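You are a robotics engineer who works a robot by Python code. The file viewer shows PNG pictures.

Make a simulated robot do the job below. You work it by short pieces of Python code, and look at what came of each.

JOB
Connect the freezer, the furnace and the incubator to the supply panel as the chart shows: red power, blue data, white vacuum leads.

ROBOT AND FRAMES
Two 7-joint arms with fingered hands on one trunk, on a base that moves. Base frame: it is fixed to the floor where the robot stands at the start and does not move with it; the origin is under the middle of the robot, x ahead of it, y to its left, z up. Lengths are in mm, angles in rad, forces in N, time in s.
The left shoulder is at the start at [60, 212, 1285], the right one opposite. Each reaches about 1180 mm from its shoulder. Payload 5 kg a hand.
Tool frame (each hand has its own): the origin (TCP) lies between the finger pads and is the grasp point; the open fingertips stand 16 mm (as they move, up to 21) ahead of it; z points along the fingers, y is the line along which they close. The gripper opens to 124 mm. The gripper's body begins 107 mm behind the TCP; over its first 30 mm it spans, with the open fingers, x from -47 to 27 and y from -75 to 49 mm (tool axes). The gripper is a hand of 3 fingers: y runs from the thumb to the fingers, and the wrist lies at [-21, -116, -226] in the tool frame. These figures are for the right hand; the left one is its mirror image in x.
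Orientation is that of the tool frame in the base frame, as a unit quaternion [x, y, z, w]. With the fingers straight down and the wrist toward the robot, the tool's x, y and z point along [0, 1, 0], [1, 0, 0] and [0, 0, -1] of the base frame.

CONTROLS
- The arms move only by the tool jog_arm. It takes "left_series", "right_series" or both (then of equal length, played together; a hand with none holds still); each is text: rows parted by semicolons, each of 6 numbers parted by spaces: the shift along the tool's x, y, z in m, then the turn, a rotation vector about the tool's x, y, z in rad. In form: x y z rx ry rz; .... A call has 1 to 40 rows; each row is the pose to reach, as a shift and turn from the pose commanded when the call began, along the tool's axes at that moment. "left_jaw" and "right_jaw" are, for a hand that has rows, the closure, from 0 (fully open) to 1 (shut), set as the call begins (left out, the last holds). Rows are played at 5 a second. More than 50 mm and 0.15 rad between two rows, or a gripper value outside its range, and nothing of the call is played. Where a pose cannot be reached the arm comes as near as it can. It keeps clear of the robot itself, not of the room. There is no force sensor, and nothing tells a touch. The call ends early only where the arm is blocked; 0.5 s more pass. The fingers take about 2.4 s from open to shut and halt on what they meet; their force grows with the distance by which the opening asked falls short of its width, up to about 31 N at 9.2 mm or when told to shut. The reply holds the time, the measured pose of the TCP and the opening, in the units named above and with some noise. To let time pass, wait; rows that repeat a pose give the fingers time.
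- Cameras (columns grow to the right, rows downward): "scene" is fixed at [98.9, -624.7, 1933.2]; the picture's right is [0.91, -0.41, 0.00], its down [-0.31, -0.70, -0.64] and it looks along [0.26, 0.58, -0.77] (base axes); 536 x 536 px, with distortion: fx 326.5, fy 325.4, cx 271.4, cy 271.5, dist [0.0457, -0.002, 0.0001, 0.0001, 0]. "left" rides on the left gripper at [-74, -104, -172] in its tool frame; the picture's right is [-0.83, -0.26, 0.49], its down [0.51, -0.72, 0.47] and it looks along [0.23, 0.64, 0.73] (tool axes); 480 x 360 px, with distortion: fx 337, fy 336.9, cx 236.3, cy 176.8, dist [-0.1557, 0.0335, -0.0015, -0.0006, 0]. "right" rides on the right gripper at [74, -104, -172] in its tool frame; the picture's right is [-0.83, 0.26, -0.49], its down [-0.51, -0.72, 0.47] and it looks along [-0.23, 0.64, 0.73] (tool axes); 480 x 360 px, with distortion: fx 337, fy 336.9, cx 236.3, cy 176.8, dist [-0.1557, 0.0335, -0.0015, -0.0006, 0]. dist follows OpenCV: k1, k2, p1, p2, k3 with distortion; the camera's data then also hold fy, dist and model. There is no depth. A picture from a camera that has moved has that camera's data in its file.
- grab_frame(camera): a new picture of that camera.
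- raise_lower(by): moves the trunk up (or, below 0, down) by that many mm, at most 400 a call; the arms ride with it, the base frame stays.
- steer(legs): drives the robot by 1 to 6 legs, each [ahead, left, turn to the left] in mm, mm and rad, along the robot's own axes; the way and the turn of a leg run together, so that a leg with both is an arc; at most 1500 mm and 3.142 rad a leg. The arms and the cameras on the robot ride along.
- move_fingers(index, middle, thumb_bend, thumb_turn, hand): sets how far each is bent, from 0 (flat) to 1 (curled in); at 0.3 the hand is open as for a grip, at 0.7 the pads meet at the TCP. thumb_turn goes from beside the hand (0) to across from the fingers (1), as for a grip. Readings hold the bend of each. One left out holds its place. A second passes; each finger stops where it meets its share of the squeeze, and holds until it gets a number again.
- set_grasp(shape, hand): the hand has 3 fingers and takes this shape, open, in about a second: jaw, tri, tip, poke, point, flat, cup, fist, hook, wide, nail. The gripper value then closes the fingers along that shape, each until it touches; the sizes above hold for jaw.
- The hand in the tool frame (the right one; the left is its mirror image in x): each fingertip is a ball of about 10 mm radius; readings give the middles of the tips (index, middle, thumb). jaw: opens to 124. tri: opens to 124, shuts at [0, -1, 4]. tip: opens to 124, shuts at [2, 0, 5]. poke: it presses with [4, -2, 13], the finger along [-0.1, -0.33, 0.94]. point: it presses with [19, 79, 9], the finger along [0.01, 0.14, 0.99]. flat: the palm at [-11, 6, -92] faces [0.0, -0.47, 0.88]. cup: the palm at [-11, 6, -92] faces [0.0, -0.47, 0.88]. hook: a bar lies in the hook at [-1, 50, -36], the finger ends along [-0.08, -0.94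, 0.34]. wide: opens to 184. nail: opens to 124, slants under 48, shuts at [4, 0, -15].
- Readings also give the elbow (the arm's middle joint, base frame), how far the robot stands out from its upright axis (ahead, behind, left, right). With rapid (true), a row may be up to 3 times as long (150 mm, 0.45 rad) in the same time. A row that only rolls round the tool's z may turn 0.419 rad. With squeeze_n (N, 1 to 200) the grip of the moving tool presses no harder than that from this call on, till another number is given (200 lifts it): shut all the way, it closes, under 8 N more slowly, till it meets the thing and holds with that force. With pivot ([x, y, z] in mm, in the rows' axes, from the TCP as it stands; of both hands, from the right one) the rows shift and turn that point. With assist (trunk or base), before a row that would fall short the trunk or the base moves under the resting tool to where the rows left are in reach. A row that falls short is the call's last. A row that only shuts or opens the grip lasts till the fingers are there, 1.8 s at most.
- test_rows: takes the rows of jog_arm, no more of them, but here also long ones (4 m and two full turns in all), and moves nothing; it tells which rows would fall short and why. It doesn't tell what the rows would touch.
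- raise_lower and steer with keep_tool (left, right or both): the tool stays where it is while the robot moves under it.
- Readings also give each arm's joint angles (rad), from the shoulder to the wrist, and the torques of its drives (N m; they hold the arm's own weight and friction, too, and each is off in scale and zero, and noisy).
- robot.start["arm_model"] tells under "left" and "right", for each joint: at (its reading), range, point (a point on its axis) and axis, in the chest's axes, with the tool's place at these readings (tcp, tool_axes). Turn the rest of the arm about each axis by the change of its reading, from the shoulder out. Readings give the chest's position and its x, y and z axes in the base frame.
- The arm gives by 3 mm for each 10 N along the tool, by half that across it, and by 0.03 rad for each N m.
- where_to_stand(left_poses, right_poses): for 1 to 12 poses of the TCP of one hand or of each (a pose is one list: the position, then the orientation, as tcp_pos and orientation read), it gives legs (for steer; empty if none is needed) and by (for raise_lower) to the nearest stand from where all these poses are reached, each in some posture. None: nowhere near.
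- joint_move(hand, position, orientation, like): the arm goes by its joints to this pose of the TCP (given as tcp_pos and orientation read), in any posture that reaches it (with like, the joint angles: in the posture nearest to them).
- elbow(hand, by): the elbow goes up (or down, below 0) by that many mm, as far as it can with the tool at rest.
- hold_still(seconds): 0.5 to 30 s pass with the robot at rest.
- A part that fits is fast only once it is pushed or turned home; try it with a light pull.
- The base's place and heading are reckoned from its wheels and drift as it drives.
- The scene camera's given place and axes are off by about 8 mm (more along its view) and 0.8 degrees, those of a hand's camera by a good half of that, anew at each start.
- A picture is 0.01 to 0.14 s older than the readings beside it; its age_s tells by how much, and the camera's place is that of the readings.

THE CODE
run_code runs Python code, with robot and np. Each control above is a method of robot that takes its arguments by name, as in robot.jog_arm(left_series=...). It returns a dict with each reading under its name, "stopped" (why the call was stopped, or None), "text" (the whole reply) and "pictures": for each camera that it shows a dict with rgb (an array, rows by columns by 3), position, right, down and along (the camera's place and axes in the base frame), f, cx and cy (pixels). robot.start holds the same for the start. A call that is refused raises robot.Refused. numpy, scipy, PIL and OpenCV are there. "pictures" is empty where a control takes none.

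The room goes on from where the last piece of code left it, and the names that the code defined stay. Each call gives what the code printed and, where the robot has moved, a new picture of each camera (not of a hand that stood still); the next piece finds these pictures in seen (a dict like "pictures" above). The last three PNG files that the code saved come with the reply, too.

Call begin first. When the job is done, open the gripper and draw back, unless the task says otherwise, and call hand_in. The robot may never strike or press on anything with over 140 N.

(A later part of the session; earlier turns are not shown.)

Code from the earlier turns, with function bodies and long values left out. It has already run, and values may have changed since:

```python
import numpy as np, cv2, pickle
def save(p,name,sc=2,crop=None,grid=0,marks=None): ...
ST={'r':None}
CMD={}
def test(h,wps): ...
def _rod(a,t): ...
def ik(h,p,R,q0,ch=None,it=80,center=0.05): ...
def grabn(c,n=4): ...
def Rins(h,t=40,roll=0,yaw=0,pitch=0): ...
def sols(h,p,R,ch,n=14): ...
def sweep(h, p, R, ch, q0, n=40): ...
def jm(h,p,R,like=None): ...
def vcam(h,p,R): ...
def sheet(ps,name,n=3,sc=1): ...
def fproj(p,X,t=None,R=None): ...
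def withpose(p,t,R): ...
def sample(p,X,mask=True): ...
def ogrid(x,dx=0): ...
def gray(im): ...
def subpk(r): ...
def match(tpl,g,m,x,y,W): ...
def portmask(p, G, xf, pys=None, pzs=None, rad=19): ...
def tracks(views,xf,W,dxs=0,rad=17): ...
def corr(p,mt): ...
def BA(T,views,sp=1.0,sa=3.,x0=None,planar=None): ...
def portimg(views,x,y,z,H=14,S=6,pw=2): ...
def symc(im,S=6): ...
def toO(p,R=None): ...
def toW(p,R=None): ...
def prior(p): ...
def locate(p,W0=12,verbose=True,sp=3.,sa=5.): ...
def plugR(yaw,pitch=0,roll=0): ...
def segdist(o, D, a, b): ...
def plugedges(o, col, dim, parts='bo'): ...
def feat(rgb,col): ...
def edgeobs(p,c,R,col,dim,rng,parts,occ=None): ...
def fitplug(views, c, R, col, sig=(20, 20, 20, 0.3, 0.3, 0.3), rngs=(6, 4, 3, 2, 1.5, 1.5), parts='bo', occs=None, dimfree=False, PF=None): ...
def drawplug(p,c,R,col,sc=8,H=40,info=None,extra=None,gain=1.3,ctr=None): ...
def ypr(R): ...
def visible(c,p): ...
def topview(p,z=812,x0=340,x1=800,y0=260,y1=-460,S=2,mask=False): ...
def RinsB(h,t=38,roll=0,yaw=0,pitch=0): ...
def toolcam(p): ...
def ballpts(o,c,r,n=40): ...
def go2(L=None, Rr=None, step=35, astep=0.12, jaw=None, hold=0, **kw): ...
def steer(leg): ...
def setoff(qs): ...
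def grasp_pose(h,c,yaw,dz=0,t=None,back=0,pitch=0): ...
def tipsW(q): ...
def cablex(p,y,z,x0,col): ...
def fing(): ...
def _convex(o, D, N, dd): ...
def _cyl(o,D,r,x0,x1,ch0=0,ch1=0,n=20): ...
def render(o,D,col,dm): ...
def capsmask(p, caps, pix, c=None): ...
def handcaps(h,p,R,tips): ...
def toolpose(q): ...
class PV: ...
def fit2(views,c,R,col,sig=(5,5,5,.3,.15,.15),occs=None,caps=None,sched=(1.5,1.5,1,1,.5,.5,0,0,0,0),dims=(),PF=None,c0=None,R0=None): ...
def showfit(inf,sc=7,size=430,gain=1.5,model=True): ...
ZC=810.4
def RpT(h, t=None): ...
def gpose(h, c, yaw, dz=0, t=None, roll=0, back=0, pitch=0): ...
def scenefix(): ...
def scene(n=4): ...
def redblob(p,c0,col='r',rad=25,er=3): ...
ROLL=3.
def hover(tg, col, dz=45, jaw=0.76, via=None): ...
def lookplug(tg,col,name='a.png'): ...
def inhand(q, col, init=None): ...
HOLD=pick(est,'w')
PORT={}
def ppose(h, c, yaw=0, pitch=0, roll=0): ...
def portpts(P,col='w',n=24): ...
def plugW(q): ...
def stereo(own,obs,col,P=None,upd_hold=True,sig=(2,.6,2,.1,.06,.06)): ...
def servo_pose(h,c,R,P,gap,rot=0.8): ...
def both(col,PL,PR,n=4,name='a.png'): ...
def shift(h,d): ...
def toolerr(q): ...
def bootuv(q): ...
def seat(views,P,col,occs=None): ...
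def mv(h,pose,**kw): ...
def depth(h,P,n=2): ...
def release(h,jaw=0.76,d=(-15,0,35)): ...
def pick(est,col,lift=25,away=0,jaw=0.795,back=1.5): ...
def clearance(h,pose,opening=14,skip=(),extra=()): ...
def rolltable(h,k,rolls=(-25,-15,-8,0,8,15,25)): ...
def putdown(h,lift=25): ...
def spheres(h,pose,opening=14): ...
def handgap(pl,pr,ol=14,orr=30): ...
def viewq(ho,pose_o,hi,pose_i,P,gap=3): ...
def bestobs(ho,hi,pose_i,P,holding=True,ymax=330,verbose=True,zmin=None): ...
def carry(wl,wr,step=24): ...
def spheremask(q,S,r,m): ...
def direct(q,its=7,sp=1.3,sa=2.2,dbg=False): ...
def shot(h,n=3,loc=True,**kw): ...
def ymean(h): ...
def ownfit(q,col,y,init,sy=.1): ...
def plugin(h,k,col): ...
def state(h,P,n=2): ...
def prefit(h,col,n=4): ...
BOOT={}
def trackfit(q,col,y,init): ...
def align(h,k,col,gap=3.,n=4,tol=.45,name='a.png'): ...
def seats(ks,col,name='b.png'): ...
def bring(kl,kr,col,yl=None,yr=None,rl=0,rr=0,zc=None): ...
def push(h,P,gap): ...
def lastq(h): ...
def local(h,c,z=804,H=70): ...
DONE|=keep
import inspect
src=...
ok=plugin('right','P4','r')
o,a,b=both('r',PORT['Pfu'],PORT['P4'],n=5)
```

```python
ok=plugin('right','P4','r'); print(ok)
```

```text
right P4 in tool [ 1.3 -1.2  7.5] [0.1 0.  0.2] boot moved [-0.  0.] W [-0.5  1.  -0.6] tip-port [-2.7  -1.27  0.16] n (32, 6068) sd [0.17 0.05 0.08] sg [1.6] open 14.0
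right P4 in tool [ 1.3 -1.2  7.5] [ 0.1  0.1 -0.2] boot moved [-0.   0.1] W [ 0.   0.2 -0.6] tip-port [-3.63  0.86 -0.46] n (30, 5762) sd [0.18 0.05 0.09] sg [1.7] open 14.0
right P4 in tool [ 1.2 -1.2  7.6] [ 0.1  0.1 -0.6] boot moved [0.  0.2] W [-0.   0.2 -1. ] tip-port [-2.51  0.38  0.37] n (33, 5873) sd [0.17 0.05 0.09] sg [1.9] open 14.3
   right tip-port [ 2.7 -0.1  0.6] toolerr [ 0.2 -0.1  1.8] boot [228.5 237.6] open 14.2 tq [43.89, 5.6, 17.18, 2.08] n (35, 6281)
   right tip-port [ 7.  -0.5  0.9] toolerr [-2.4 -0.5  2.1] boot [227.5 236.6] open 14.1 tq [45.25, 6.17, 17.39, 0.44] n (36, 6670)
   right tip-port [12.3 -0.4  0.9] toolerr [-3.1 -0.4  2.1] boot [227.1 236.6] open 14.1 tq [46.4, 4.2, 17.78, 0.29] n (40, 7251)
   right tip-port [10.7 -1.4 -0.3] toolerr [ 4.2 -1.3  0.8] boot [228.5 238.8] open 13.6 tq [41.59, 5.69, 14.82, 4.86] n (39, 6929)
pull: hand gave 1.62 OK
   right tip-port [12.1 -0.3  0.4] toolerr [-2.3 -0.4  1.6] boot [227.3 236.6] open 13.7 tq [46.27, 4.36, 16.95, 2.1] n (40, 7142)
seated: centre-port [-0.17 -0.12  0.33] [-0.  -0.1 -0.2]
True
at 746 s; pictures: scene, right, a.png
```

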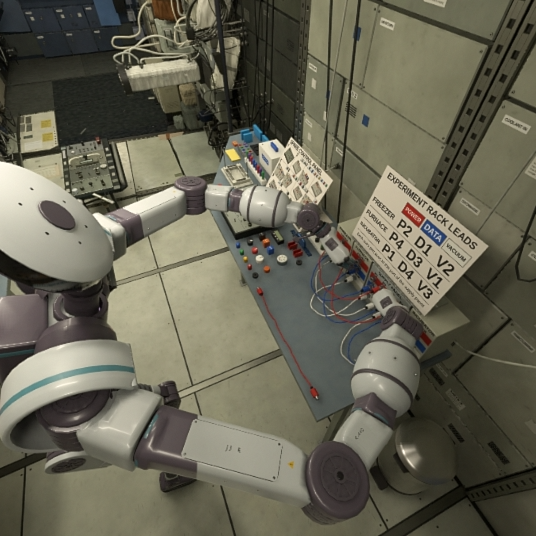

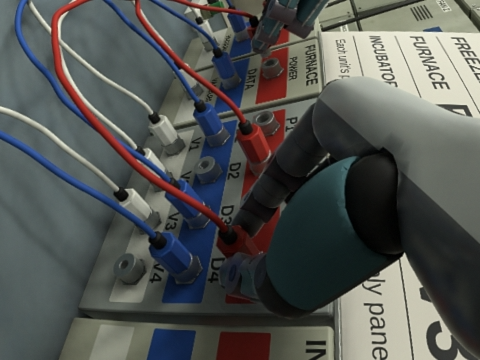

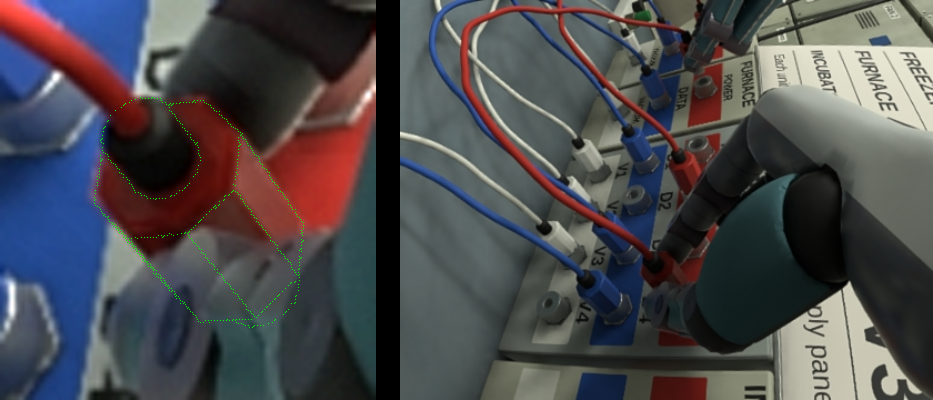

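```python
o,a,b=both('r',PORT['Pfu'],None,name='b.png'); BOOT['left']=bootuv(a)
ok=plugin('left','Pfu','r'); print(ok)
```

```text
left in tool [-2.97 -1.51  4.97] turn [-1.5  0.5 -0.2] ypr W [-2.9  0.3 -0.2] tip-port [-9.83  0.64 -0.17] sg [1.5, 3.8] nloc [(20, 4834), (41, 7015)]
left Pfu in tool [-3.  -1.5  5. ] [-0.1  0.   0.7] boot moved [-0.  0.] W [-2.9  0.3  0.5] tip-port [-9.87  0.61 -0.19] n (20, 4831) sd [0.19 0.08 0.09] sg [1.5] open 15.1
left Pfu in tool [-3.  -1.5  4.8] [-0.1  0.1  0. ] boot moved [-0.2  0.3] W [-0.5  0.3 -0.2] tip-port [-3.44 -0.85  0.41] n (23, 5336) sd [0.17 0.07 0.08] sg [1.5] open 15.1
left Pfu in tool [-3.1 -1.5  4.9] [-0.1  0.2  0.4] boot moved [-0.1  0.2] W [-0.5  0.3  0.2] tip-port [-3.01  0.12 -0.48] n (22, 5257) sd [0.17 0.07 0.08] sg [1.5] open 15.1
   left tip-port [3.  0.3 0.4] toolerr [-0.7  1.5  0.6] boot [244.1 235.2] open 14.1 tq [44.99, 4.61, 19.26, 4.17] n (23, 5520)
   left tip-port [7.1 0.6 1. ] toolerr [-3.5  1.8  1.3] boot [245.  234.5] open 13.6 tq [46.15, 1.62, 19.16, 1.65] n (29, 5810)
   left tip-port [12.1  0.4  1. ] toolerr [-4.6  1.6  1.3] boot [245.6 234.3] open 13.7 tq [47.18, 1.32, 20.56, 1.81] n (27, 6088)
   left tip-port [10.2  1.   0.2] toolerr [2.5 2.2 0.4] boot [244.1 236. ] open 13.1 tq [41.96, 1.58, 17.17, 8.29] n (25, 6049)
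pull: hand gave 1.88 OK
   left tip-port [11.7  0.6  0.8] toolerr [-3.9  1.8  1.1] boot [245.2 234.7] open 13.2 tq [46.17, 1.64, 19.91, 2.61] n (26, 6101)
seated: centre-port [-1.13  0.69  0.96] [-0.4 -0.5  0.4]
True
at 758 s; pictures: scene, left, b.png, a.png
```

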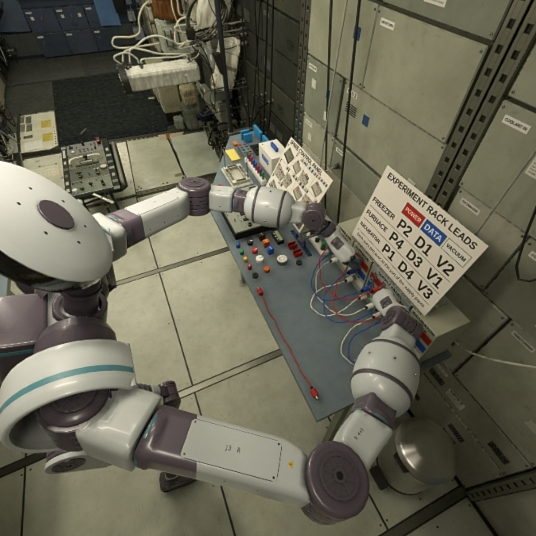

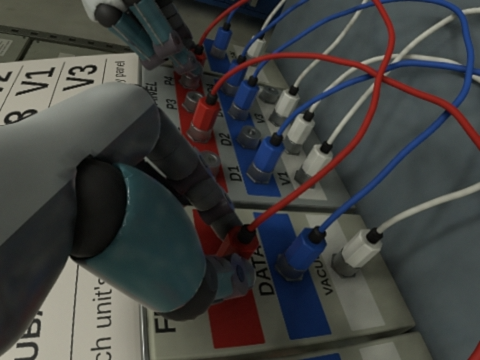

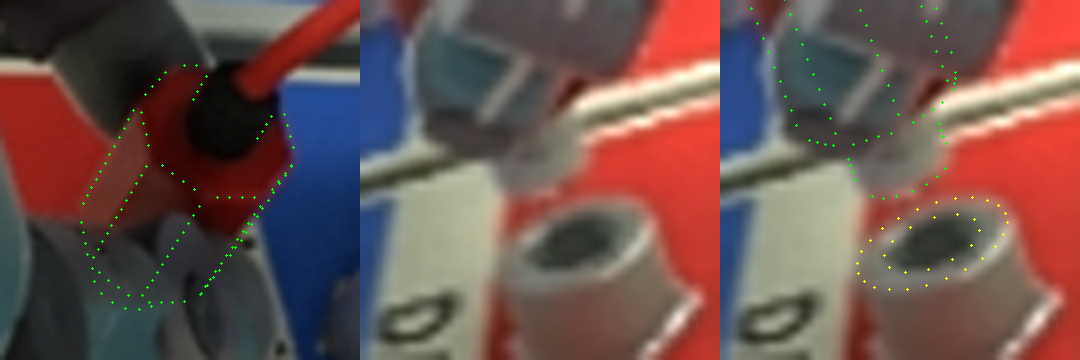

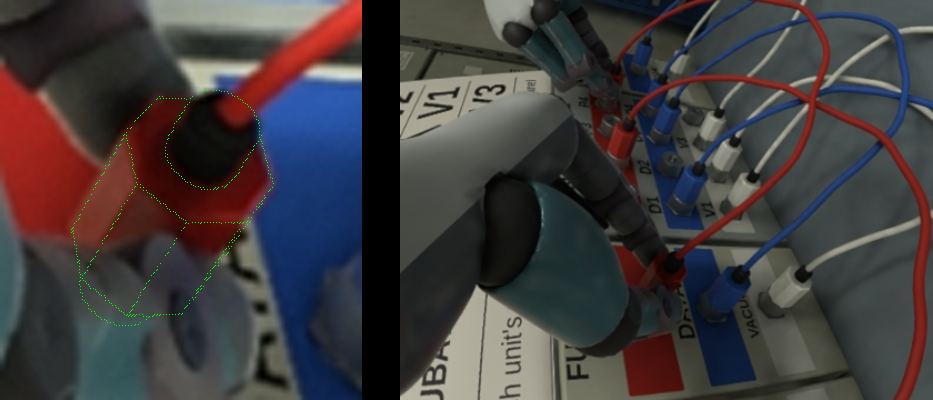

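```python
release('left'); release('right'); seats(['Pfu','P4','P2'],'r')
```

```text
Pfu 1 seat: body front - port [0.33 0.11 0.19] ypr [ 0.2  0.6 -1.8] [2.2]
P4 1 seat: body front - port [-0.87 -0.71 -0.03] ypr [-2.9  0.5  2.6] [2.2]
P2 2 seat: body front - port [-0.56 -0.13  0.41] ypr [-2.6  1.8  3.6] [2.7, 3.8]
at 766 s; pictures: scene, right, left, b.png
```

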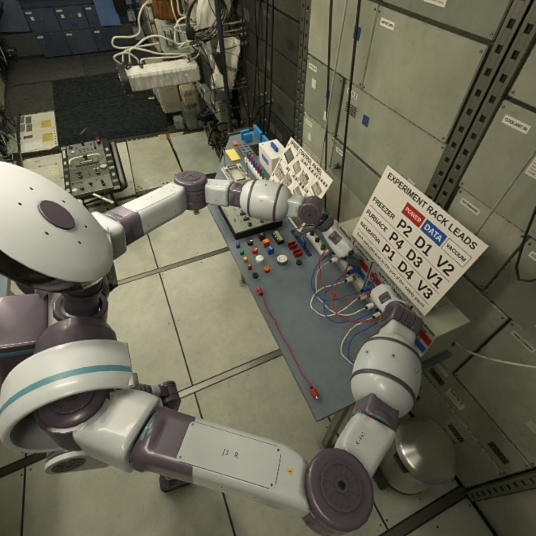

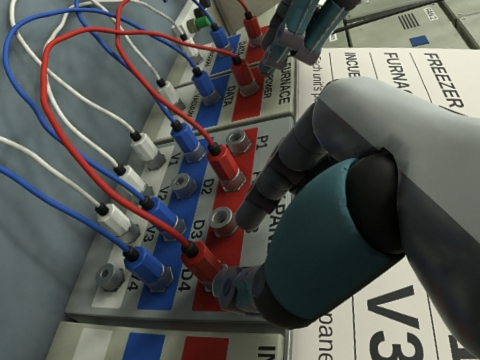

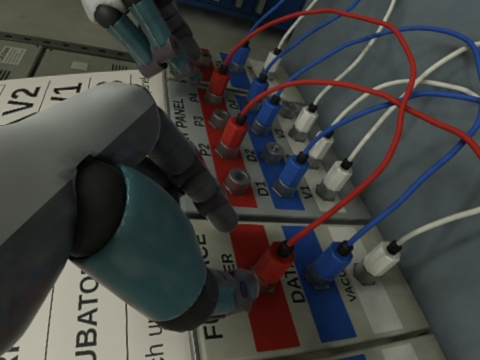

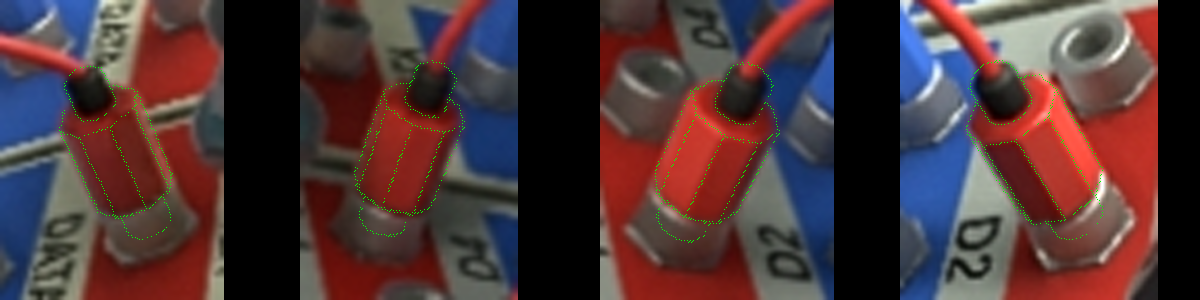

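```python
viaL=[gpose('left',(620,50,1040),20),gpose('left',(400,147,940),90)]
viaR=[gpose('right',(620,-240,1040),-20),gpose('right',(400,-316,940),-90)]
print(test('left',viaL+[gpose('left',(383,147,ZC),90,0,roll=ROLL)])[:200])
print(test('right',viaR+[gpose('right',(387,-316,ZC),-90,0,roll=ROLL)])[:200])
print([handgap(a,b,28,28) for a,b in zip(viaL,viaR)])
est=hover({'left':(385,147,90),'right':(387,-316,-90)},'r',via={'left':viaL,'right':viaR})
print(ST['r']['left_elbow'],ST['r']['right_elbow'])
```

```text
every row is in reach
left fingertips at the last pose, as now bent (base frame): [[408.0, 147.0, 811.0], [376.0, 121.0, 868.0], [358.0, 148.0, 811.0]]
every row is in reach
right fingertips at the last pose, as now bent (base frame): [[414.0, -315.0, 810.0], [382.0, -288.0, 866.0], [363.0, -315.0, 809.0]]
[np.float64(137.0), np.float64(58.0)]
left plug [385.3 149.9 810.2] ypr [87.8 -0.  -0.1] sg [2.1] nloc (16, 1716) tool-cmd [0.9 1.2 0.4]
right plug [ 388.7 -315.4  810. ] ypr [-89.1   0.   -0.4] sg [4.2] nloc (16, 1903) tool-cmd [ 1.3  0.1 -0.2]
[163.1, 449.5, 1102.9] [176.3, -615.2, 1140.1]
at 771 s; pictures: scene, right, left, a.png
```

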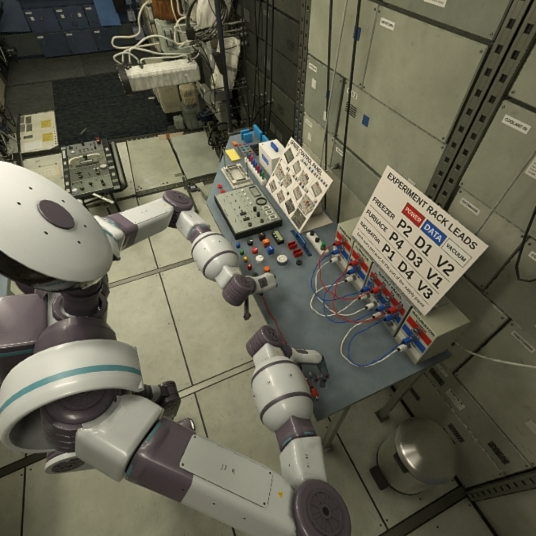

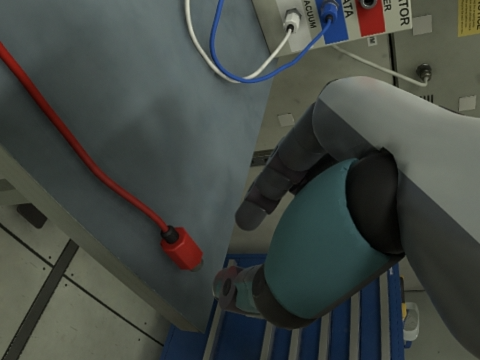

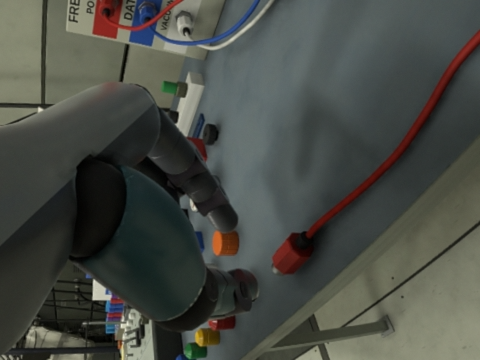

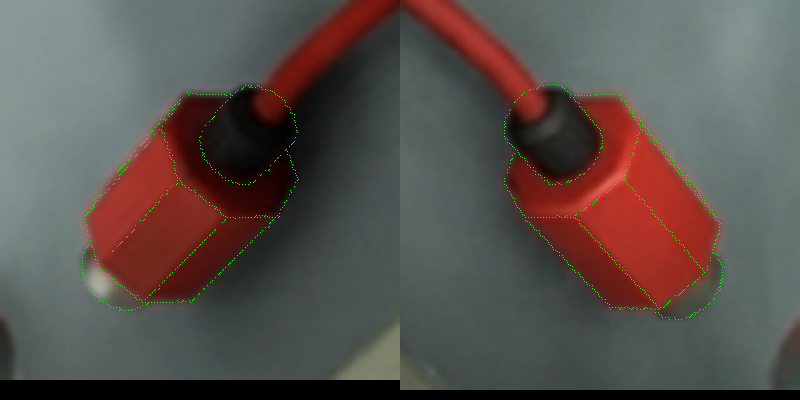

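```python
pick(est,'r',lift=30,away=-12,jaw=0.78,back=1.2)
save(np.hstack([prefit('left','r'),prefit('right','r')]),'a.png',1)
for h in ('left','right'):
    c,R=HOLD[h]; t=np.array(ST['r'][h+'_fingertips'])[[0,2]]; print(h,((t-c)@R).round(1))
```

```text
left before closing: err [0.8 1.3 0.7] open 26.2
right before closing: err [ 0.3  0.5 -0.1] open 29.8
left open 11.8 [-2.0, 15.7, 5.6] [2.6, -16.1, 3.0] [0.65, 1.0, 0.66, 1.0]
right open 13.6 [2.7, 15.0, 5.1] [-1.7, -16.9, 3.5] [0.66, 0.98, 0.65, 1.0]
left in hand [-1.7 -0.1  6.5] ypr [ 3.5  0.7 -3.2] tips in plug [[-1.7, -15.8, 0.5], [0.2, 17.8, 2.1]] open 13.2 sg [2.5]
right in hand [-0.9 -0.  11.6] ypr [-2.6  3.2 -4.5] tips in plug [[-7.7, 15.3, 5.0], [-3.9, -18.8, 4.2]] open 12.9 sg [1.9]
left prefit [-2.   0.1  6.1] [ 2.6 -0.3 -5.4] w 19.3 sg [2.6] boot [244.5 234.8] ys [-1.1]
right prefit [ 0.4 -1.4  8.9] [-0.3  1.6 -5.4] w 19.0 sg [1.9] boot [228.9 237.5] ys [-0.9]
left [[ -1.  -15.6  -0.2]
 [  0.4  17.9   2.8]]
right [[ -4.6  17.1   3.8]
 [ -2.2 -17.1   2.6]]
at 778 s; pictures: scene, right, left, b.png, a.png
```

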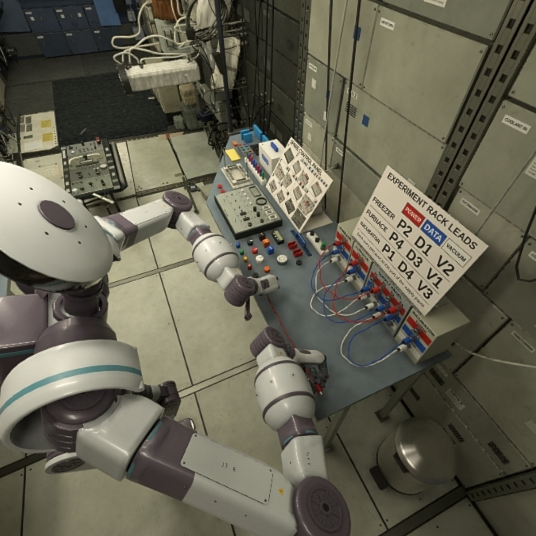

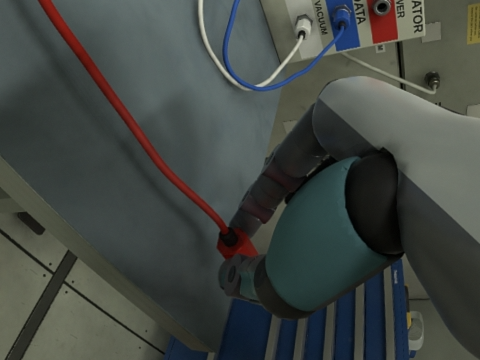

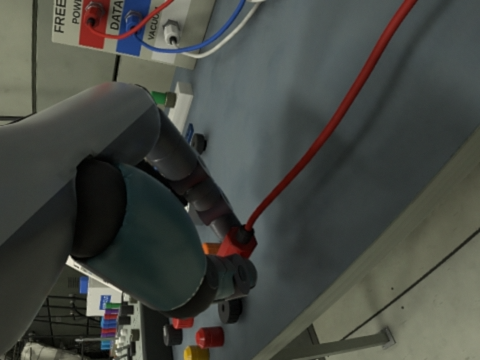

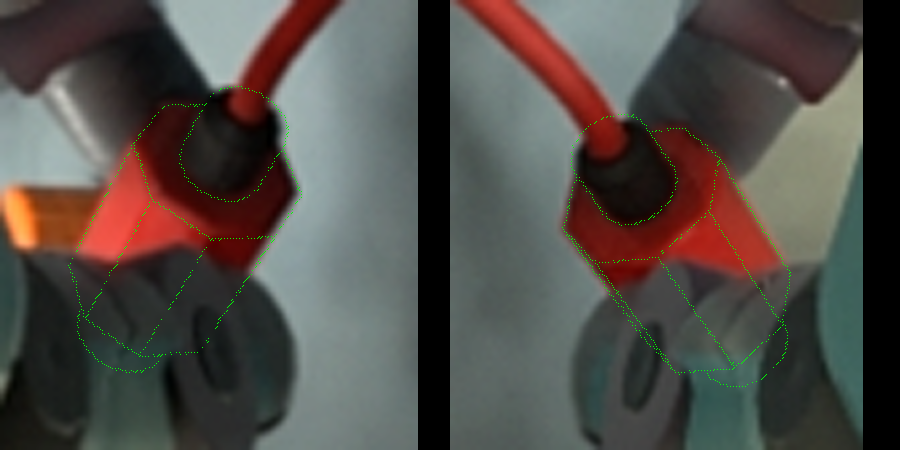

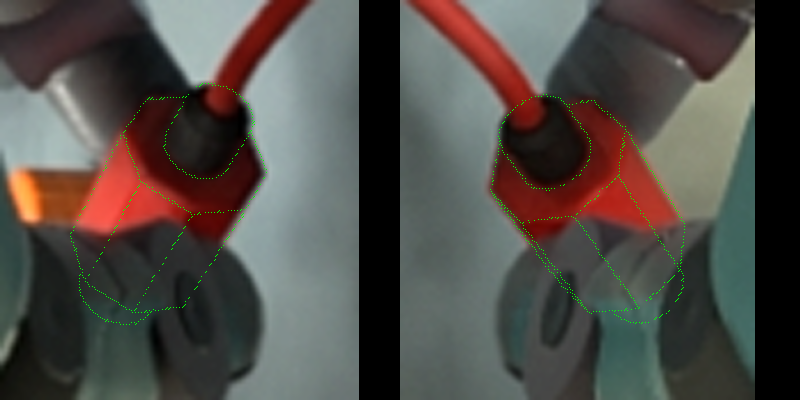

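```python
rolltable('left','P1'); rolltable('right','Pin',(-8,0,8))
```

```text
left P1 roll -25 [(np.float64(14.4), 'P2'), (np.float64(11.1), 'P2'), (np.float64(8.8), 'P2')]
left P1 roll -15 [(np.float64(10.3), 'P2'), (np.float64(7.5), 'P2'), (np.float64(5.4), 'P2')]
left P1 roll -8 [(np.float64(6.0), 'P2'), (np.float64(4.1), 'P2'), (np.float64(2.3), 'P2')]
left P1 roll 0 [(np.float64(1.3), 'P2'), (np.float64(-1.0), 'P2'), (np.float64(-2.1), 'P2')]
left P1 roll 8 [(np.float64(-2.8), 'P2'), (np.float64(-5.1), 'P2'), (np.float64(-5.9), 'P2')]
left P1 roll 15 [(np.float64(-5.3), 'P2'), (np.float64(-7.9), 'P2'), (np.float64(-7.9), 'P2')]
left P1 roll 25 [(np.float64(-8.2), 'P2'), (np.float64(-10.4), 'P2'), (np.float64(-11.0), 'P2')]
right Pin roll -8 [(np.float64(19.2), 'face'), (np.float64(19.2), 'face'), (np.float64(19.2), 'face')]
right Pin roll 0 [(np.float64(19.2), 'face'), (np.float64(19.2), 'face'), (np.float64(19.2), 'face')]
right Pin roll 8 [(np.float64(19.2), 'face'), (np.float64(19.2), 'face'), (np.float64(19.2), 'face')]
at 778 s; pictures: none, as the robot has not moved
```

```python
H0=bring2('P1','Pin','r',rl=-13,inw=10,zc=1055)
```

```text
gaps [np.float64(54.0), np.float64(135.0), np.float64(144.0), np.float64(144.0)]
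left prefit [-2.1  0.1  6.2] [ 0.1 -1.5  3.1] w 18.9 sg [1.5] boot [243.3 236.1] ys [ 0.2 -1.1]
right prefit [ 1.  -2.1  9.1] [ 4.  -0.7 -3.7] w 19.1 sg [1.6] boot [227.5 240.5] ys [-2.2 -0.9]
clear (np.float64(16.6), 'P2') (np.float64(28.6), 'Pin') 145.0
left open 12.1 [-1.8, 16.1, 5.0] [0.3, -18.0, 4.3] [0.65, 1.0, 0.66, 1.0]
right open 13.2 [3.6, 14.8, 4.4] [-1.0, -19.2, 2.9] [0.66, 1.0, 0.65, 1.0]
left in tool [-1.46  0.38  6.72] turn [-0.7  0.2 -4.1] ypr W [ -0.9   0.3 -17.1] tip-port [-11.14   0.33   0.36] sg [1.5, 2.7] nloc [(27, 5157), (26, 5273)]
right in tool [ 0.6  -2.6   8.45] turn [-2.8  0.5  1.6] ypr W [-2.7  0.8  1.9] tip-port [-10.85  -1.84   2.37] sg [1.6, 2.7] nloc [(26, 5273), (27, 5157)]
at 790 s; pictures: scene, right, left, b.png, a.png
```

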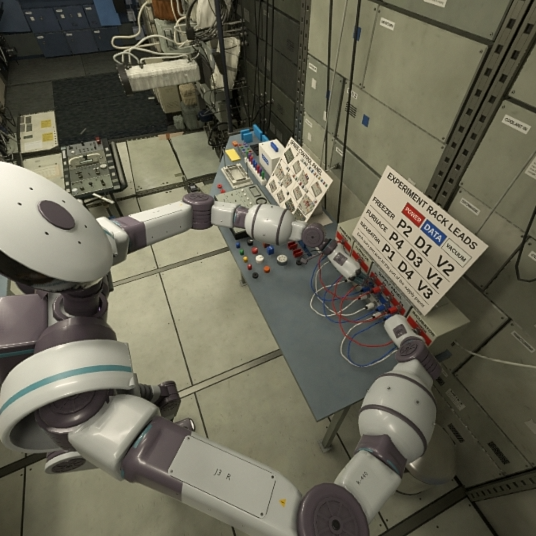

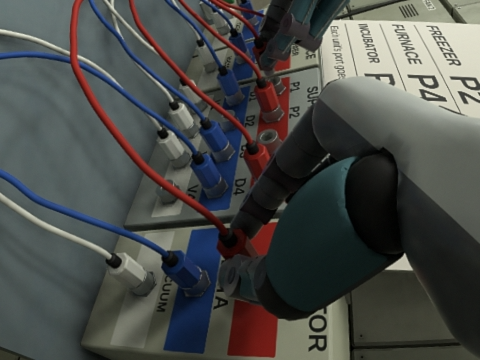

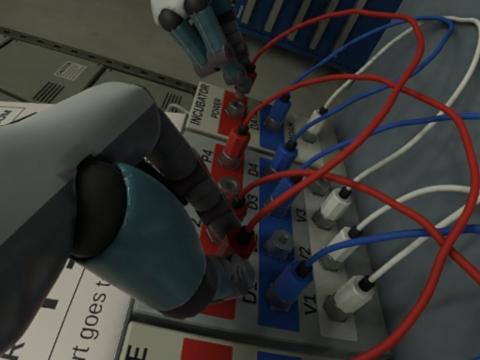

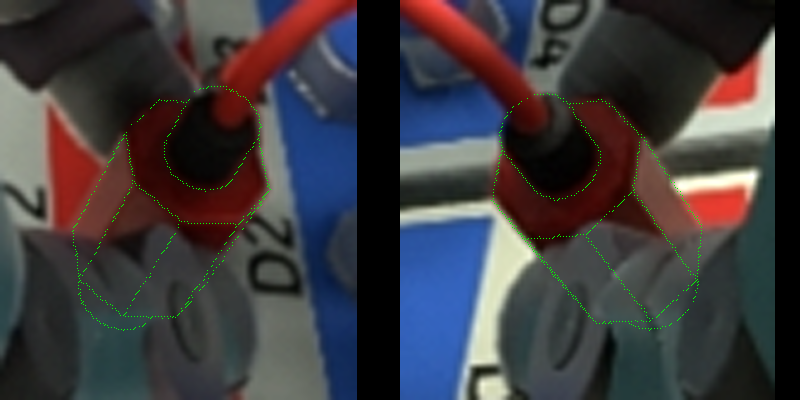

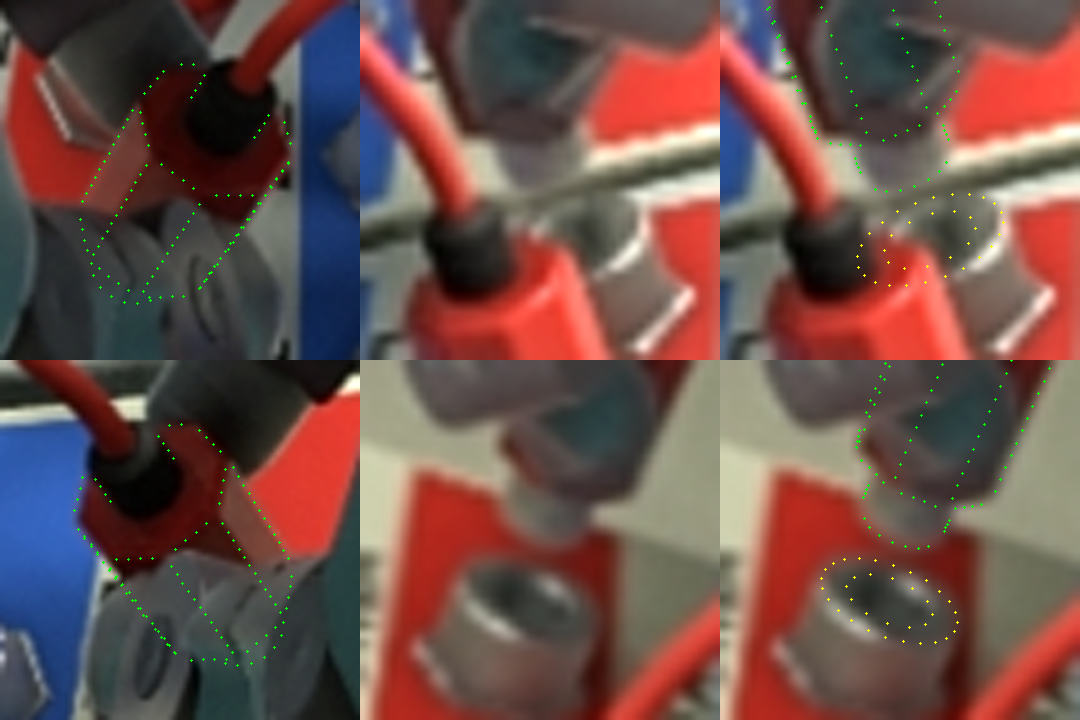

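```python
ok=plugin('right','Pin','r'); print(ok)
if ok:
    o,a,b=both('r',PORT['P1'],None,name='b.png'); BOOT['left']=bootuv(a)
```

```text
right Pin in tool [ 0.6 -2.6  8.4] [ 0.1  0.  -0.4] boot moved [ 0.  -0.1] W [-2.6  0.8  1.5] tip-port [-10.92  -1.8    2.41] n (26, 5266) sd [0.17 0.05 0.08] sg [1.5] open 13.2
right Pin in tool [ 0.6 -2.6  8.4] [ 0.1  0.1 -0.4] boot moved [0. 0.] W [-0.5  0.2  1.3] tip-port [-3.79 -1.11 -0.35] n (25, 5224) sd [0.16 0.06 0.07] sg [1.5] open 13.3
right Pin in tool [ 0.6 -2.6  8.3] [ 0.   0.1 -0.5] boot moved [0. 0.] W [-0.5  0.1  1.2] tip-port [-3.35 -0.23 -0.35] n (24, 5237) sd [0.16 0.05 0.07] sg [1.5] open 13.3
   right tip-port [ 3.4 -2.   0.1] toolerr [-0.2 -2.7  1.1] boot [228.4 242.4] open 12.9 tq [44.57, 3.04, 16.67, 2.8] n (25, 5315)
   right tip-port [ 7.3 -0.8  1. ] toolerr [-3.3 -1.5  2. ] boot [226.8 241.4] open 12.8 tq [45.71, 4.41, 17.71, 0.48] n (27, 5536)
   right tip-port [12.2 -0.2  1.2] toolerr [-4.4 -0.9  2.2] boot [226.  240.4] open 12.8 tq [45.91, 5.1, 17.62, -0.14] n (30, 5762)
   right tip-port [10.8 -0.6  0.1] toolerr [ 3.2 -1.2  1. ] boot [227.3 241.1] open 12.4 tq [40.83, 5.31, 14.03, 3.3] n (28, 5620)
pull: hand gave 1.36 OK
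   right tip-port [11.8  0.2  0.6] toolerr [-3.8 -0.6  1.6] boot [226.9 239.6] open 13.2 tq [45.33, 4.07, 18.36, 1.25] n (28, 5580)
seated: centre-port [ 0.78  0.47 -0.33] [ 0.6 -1.1  2.4]
True
left in tool [-1.31 -0.02  6.8 ] turn [-2.1  0.7  2.1] ypr W [ -2.7   1.6 -15. ] tip-port [-11.29  -0.19   0.88] sg [1.5, 3.5] nloc [(27, 4862), (30, 5462)]
at 803 s; pictures: scene, right, a.png, b.png
```

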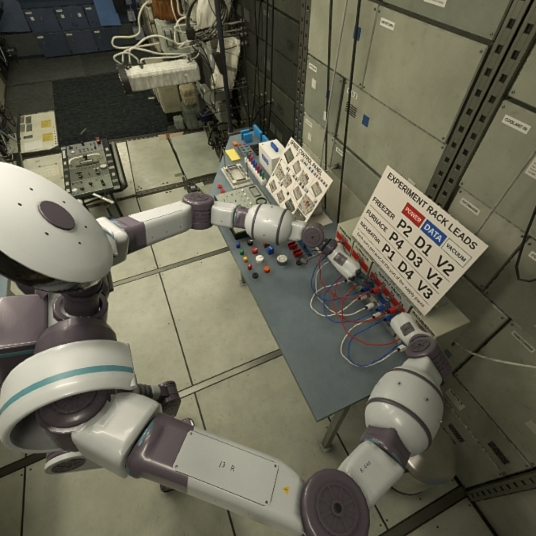

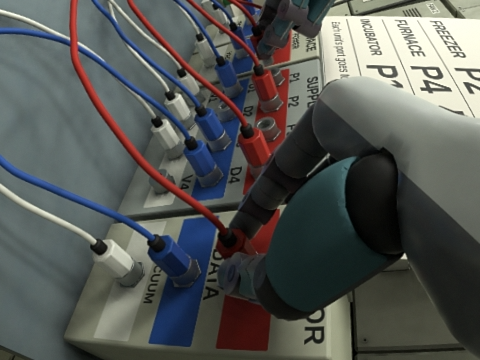

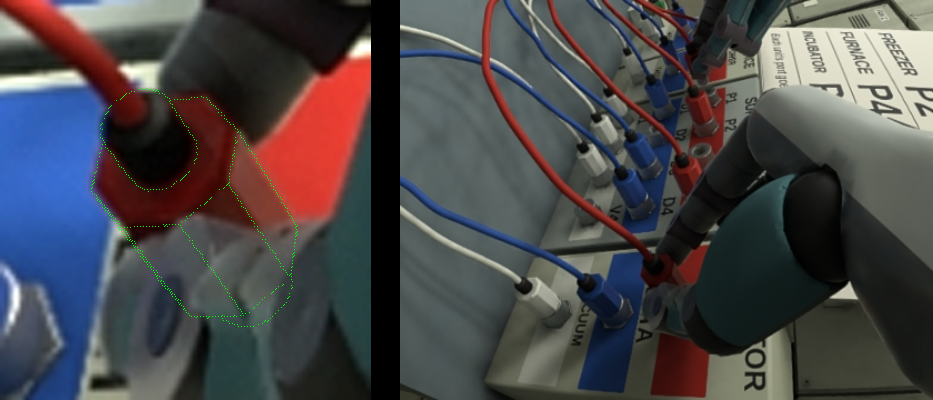

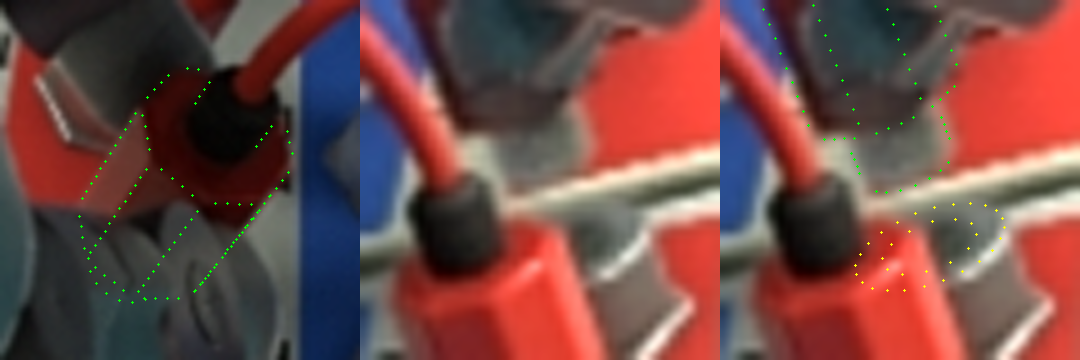

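```python
ok=plugin('left','P1','r'); print(ok)
```

```text
left P1 in tool [-1.4 -0.   6.7] [ 0.  -0.   0.6] boot moved [-0.   0.1] W [ -2.7   1.6 -14.5] tip-port [-11.43  -0.18   0.88] n (27, 4848) sd [0.17 0.07 0.1 ] sg [1.5] open 12.3
left P1 in tool [-1.3 -0.   6.7] [ 0.  -0.1  0.6] boot moved [-0.  -0.3] W [ -0.3   0.3 -14.5] tip-port [-2.97  0.16  0.28] n (34, 5411) sd [0.15 0.06 0.08] sg [1.5] open 12.3
   left tip-port [3.3 1.8 0.5] toolerr [-1.   2.4  0.6] boot [244.8 238.6] open 12.1 tq [44.1, 1.91, 17.84, 8.03] n (32, 5730)
   left tip-port [ 6.9 -1.7  1.4] toolerr [-4.4 -0.9  1.6] boot [244.4 235.9] open 11.5 tq [45.82, 8.75, 18.4, 0.5] n (33, 5767)
   left tip-port [11.3 -1.4  1.2] toolerr [-5.9 -0.6  1.5] boot [244.5 236.2] open 11.9 tq [48.42, 8.19, 19.57, -0.16] n (37, 6030)
   left tip-port [ 9.7 -0.4 -0.2] toolerr [ 1.4  0.3 -0. ] boot [243.3 238.1] open 11.5 tq [42.64, 5.21, 17.12, 7.61] n (33, 5940)
pull: hand gave 1.64 OK
   left tip-port [11.1 -0.8  0.4] toolerr [-5.2  0.   0.7] boot [243.9 237.6] open 11.3 tq [48.07, 5.78, 20.41, 1.49] n (38, 6020)
seated: centre-port [ 0.47 -0.63  0.28] [ -0.4  -0.5 -17.9]
True
at 813 s; pictures: scene, left, a.png
```

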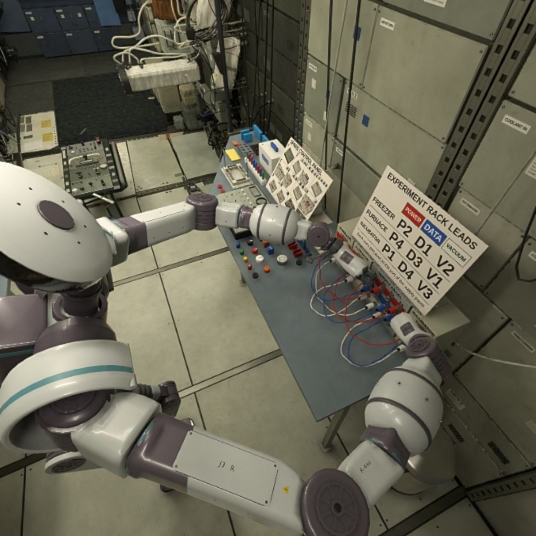

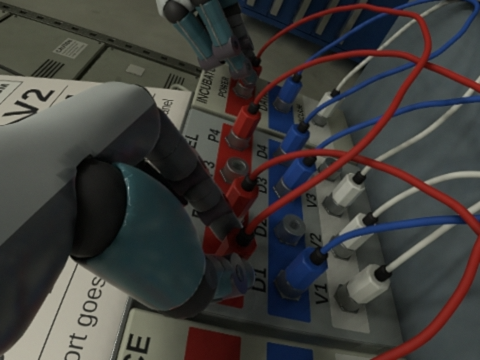

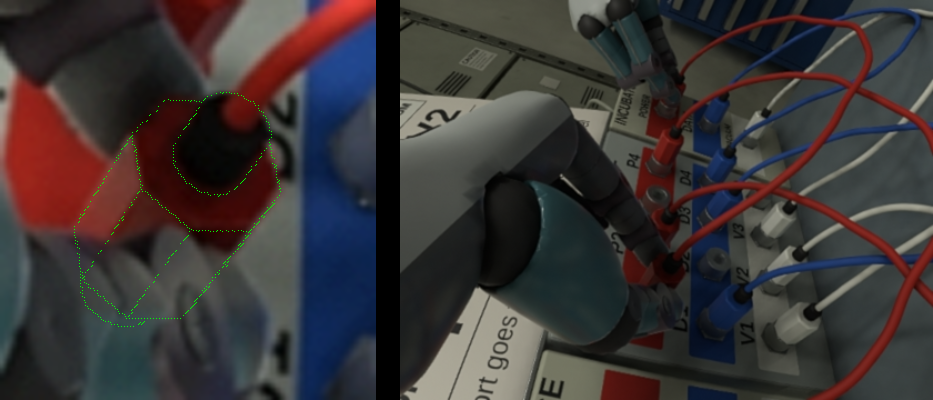

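```python
print('tool z in base',CMD['left'][1][:,2].round(2),'y',CMD['left'][1][:,1].round(2))
release('left',jaw=0.785,d=(-15,8,36)); release('right'); seats(['P1','Pin','P2','P4'],'r')
```

```text
tool z in base [ 0.63 -0.23 -0.74] y [ 0.05 -0.94  0.33]
P1 1 seat: body front - port [-0.11  0.42 -0.  ] ypr [ 1.1  0.1 23.8] [3.4]
Pin 1 seat: body front - port [-0.22 -0.47 -0.19] ypr [0.  1.5 1.3] [2.3]
P2 2 seat: body front - port [-0.69 -0.37  0.32] ypr [-3.2  1.5  3.1] [3.0, 3.0]
P4 2 seat: body front - port [-1.03 -0.35  0.41] ypr [-2.2  1.5 -0.3] [3.5, 3.2]
at 821 s; pictures: scene, right, left, b.png
```

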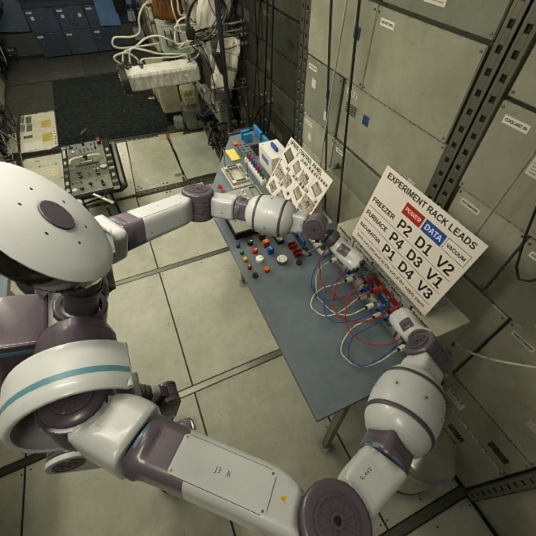

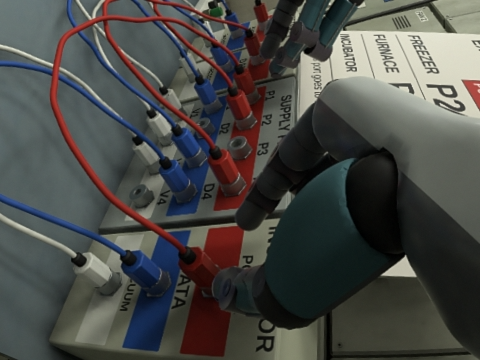

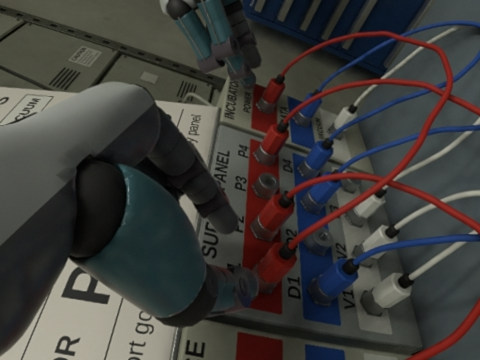

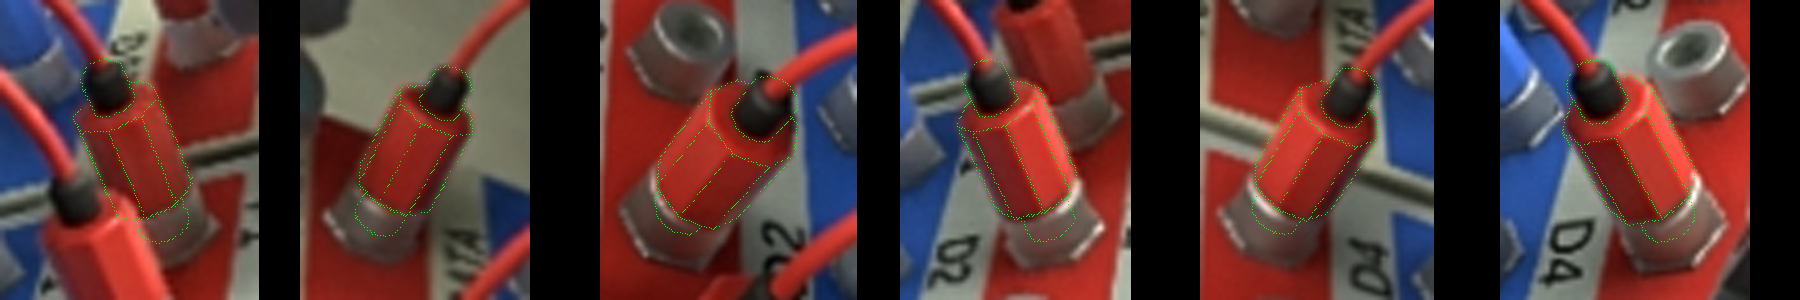

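```python
L=[gpose('left',(700,-40,1035),0),gpose('left',(715,60,1030),0)]
Rr=[gpose('right',(700,-314,1035),0),gpose('right',(715,-290,1030),0)]
print([clearance('left',p,28) for p in L],[clearance('right',p,28) for p in Rr],test('left',L)[:30],test('right',Rr)[:30])
go2(L,Rr,step=20,hold=3)
a=shot('left',4); b=shot('right',4); VIEWS=[a,b]; print(a['nloc'],b['nloc'])
```

```text
[(np.float64(55.3), 'face'), (np.float64(40.3), 'face')] [(np.float64(55.7), 'face'), (np.float64(40.7), 'face')] every row is in reach
left fin every row is in reach
right fi
(58, 7750) (53, 8274)
at 824 s; pictures: scene, right, left
```

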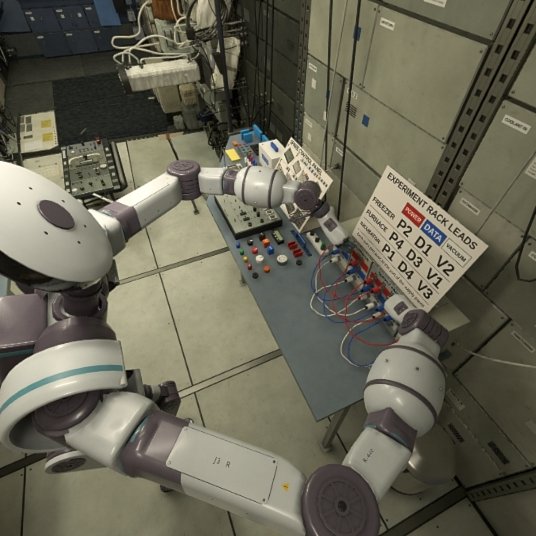

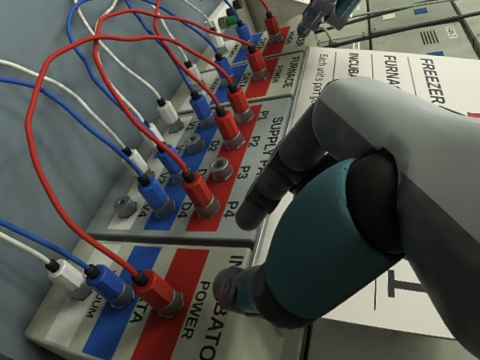

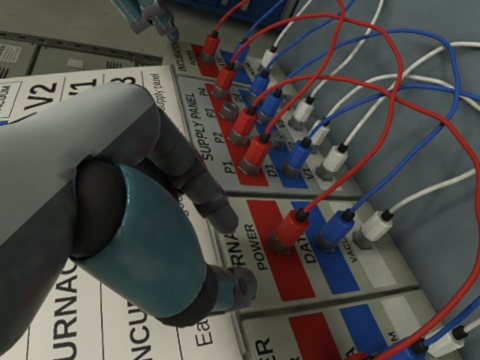

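```python
L=[gpose('left',(705,200,1020),0)]; Rr=[gpose('right',(715,-130,1030),0)]
print(test('left',L)[:22],test('right',Rr)[:22])
go2(L,Rr,step=25,hold=3)
a=shot('left',4); b=shot('right',4); VIEWS+=[a,b]; print(a['nloc'],b['nloc'])
rows={}
for k in sorted(DONE):
    col={'P':'r','D':'b','V':'w'}[k[0]]
    vs=[q for q in VIEWS if visible(PORT[k]-[15,0,0],q)]
    vs=sorted(vs,key=lambda q:np.linalg.norm(np.array(toolpose(q)[0])-PORT[k]))[:3]
    print(k,len(vs),end=' ')
    if not vs: print(); continue
    c,R,inf=seat(vs,PORT[k],col); rows.setdefault(k[0],[]).append(showfit(inf,size=150,gain=1.6,model=False))
out=[]
for kk,v in rows.items():
    for i in (0,3):
        im=np.hstack(v[i:i+3]); out.append(np.pad(im,((0,0),(0,max(0,1350-im.shape[1])),(0,0)))[:,:1350])
save(np.vstack(out),'b.png',1)
```

```text
every row is in reach
 every row is in reach

(49, 4753) (49, 7471)
D1 3 seat: body front - port [-0.17 -0.05  0.28] ypr [1.6 0.1 0.8] [6.1, 2.9, 4.1]
D3 3 seat: body front - port [-0.69  0.15 -0.67] ypr [ 1.2  1.3 -4.4] [4.4, 13.8, 3.7]
D4 3 seat: body front - port [-0.6  -0.04  0.34] ypr [-0.8  0.2  3.7] [4.6, 4.7, 7.9]
Dfu 3 seat: body front - port [-0.05 -0.19  0.12] ypr [0.  0.2 1.7] [3.1, 4.8, 4.1]
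Dfz 3 seat: body front - port [0.19 0.04 0.34] ypr [ 0.2  1.  -1.2] [3.1, 3.7, 7.2]
Din 3 seat: body front - port [-0.43 -0.2   0.28] ypr [ 1.  -0.  -0.3] [5.4, 6.2, 2.5]
P1 3 seat: body front - port [-0.21 -0.18  0.23] ypr [ 0.4  0.7 26.7] [5.3, 3.2, 4.9]
P2 3 seat: body front - port [-0.47  0.15  0.13] ypr [-1.8  1.4  3.7] [4.7, 3.8, 3.3]
P4 3 seat: body front - port [-1.16  0.12  0.37] ypr [-1.1  1.3  0.8] [3.4, 1.9, 2.9]
Pfu 3 seat: body front - port [-0.09 -0.24  0.09] ypr [-0.6  0.8  0.4] [3.1, 4.6, 2.9]
Pfz 3 seat: body front - port [-0.21 -0.15  0.4 ] ypr [-1.8 -0.2 -1.2] [3.1, 4.2, 4.7]
Pin 2 seat: body front - port [-0.32 -0.14 -0.08] ypr [ 1.6  1.9 -0.2] [4.1, 2.2]
V1 3 seat: body front - port [-0.27  0.21 -0.48] ypr [ 1.  -1.1 30.3] [7.0, 4.4, 5.0]
V2 3 seat: body front - port [-0.08 -0.11 -0.21] ypr [ 0.7  0.4 -2.4] [7.3, 21.9, 7.9]
V3 3 seat: body front - port [-0.22  0.13 -0.41] ypr [ 0.6 -0.4  6.6] [10.8, 12.0, 4.0]
Vfu 3 seat: body front - port [-0.3  -0.13 -0.22] ypr [-0.7 -0.7 -1.3] [4.3, 6.8, 5.7]
Vfz 3 seat: body front - port [-0.49  0.01 -0.17] ypr [-1.7  0.2  0.4] [4.5, 8.0, 5.3]
Vin 3 seat: body front - port [-0.03  0.13 -0.02] ypr [0.9 0.3 0.4] [7.2, 7.1, 14.9]
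at 826 s; pictures: scene, right, left, b.png
```

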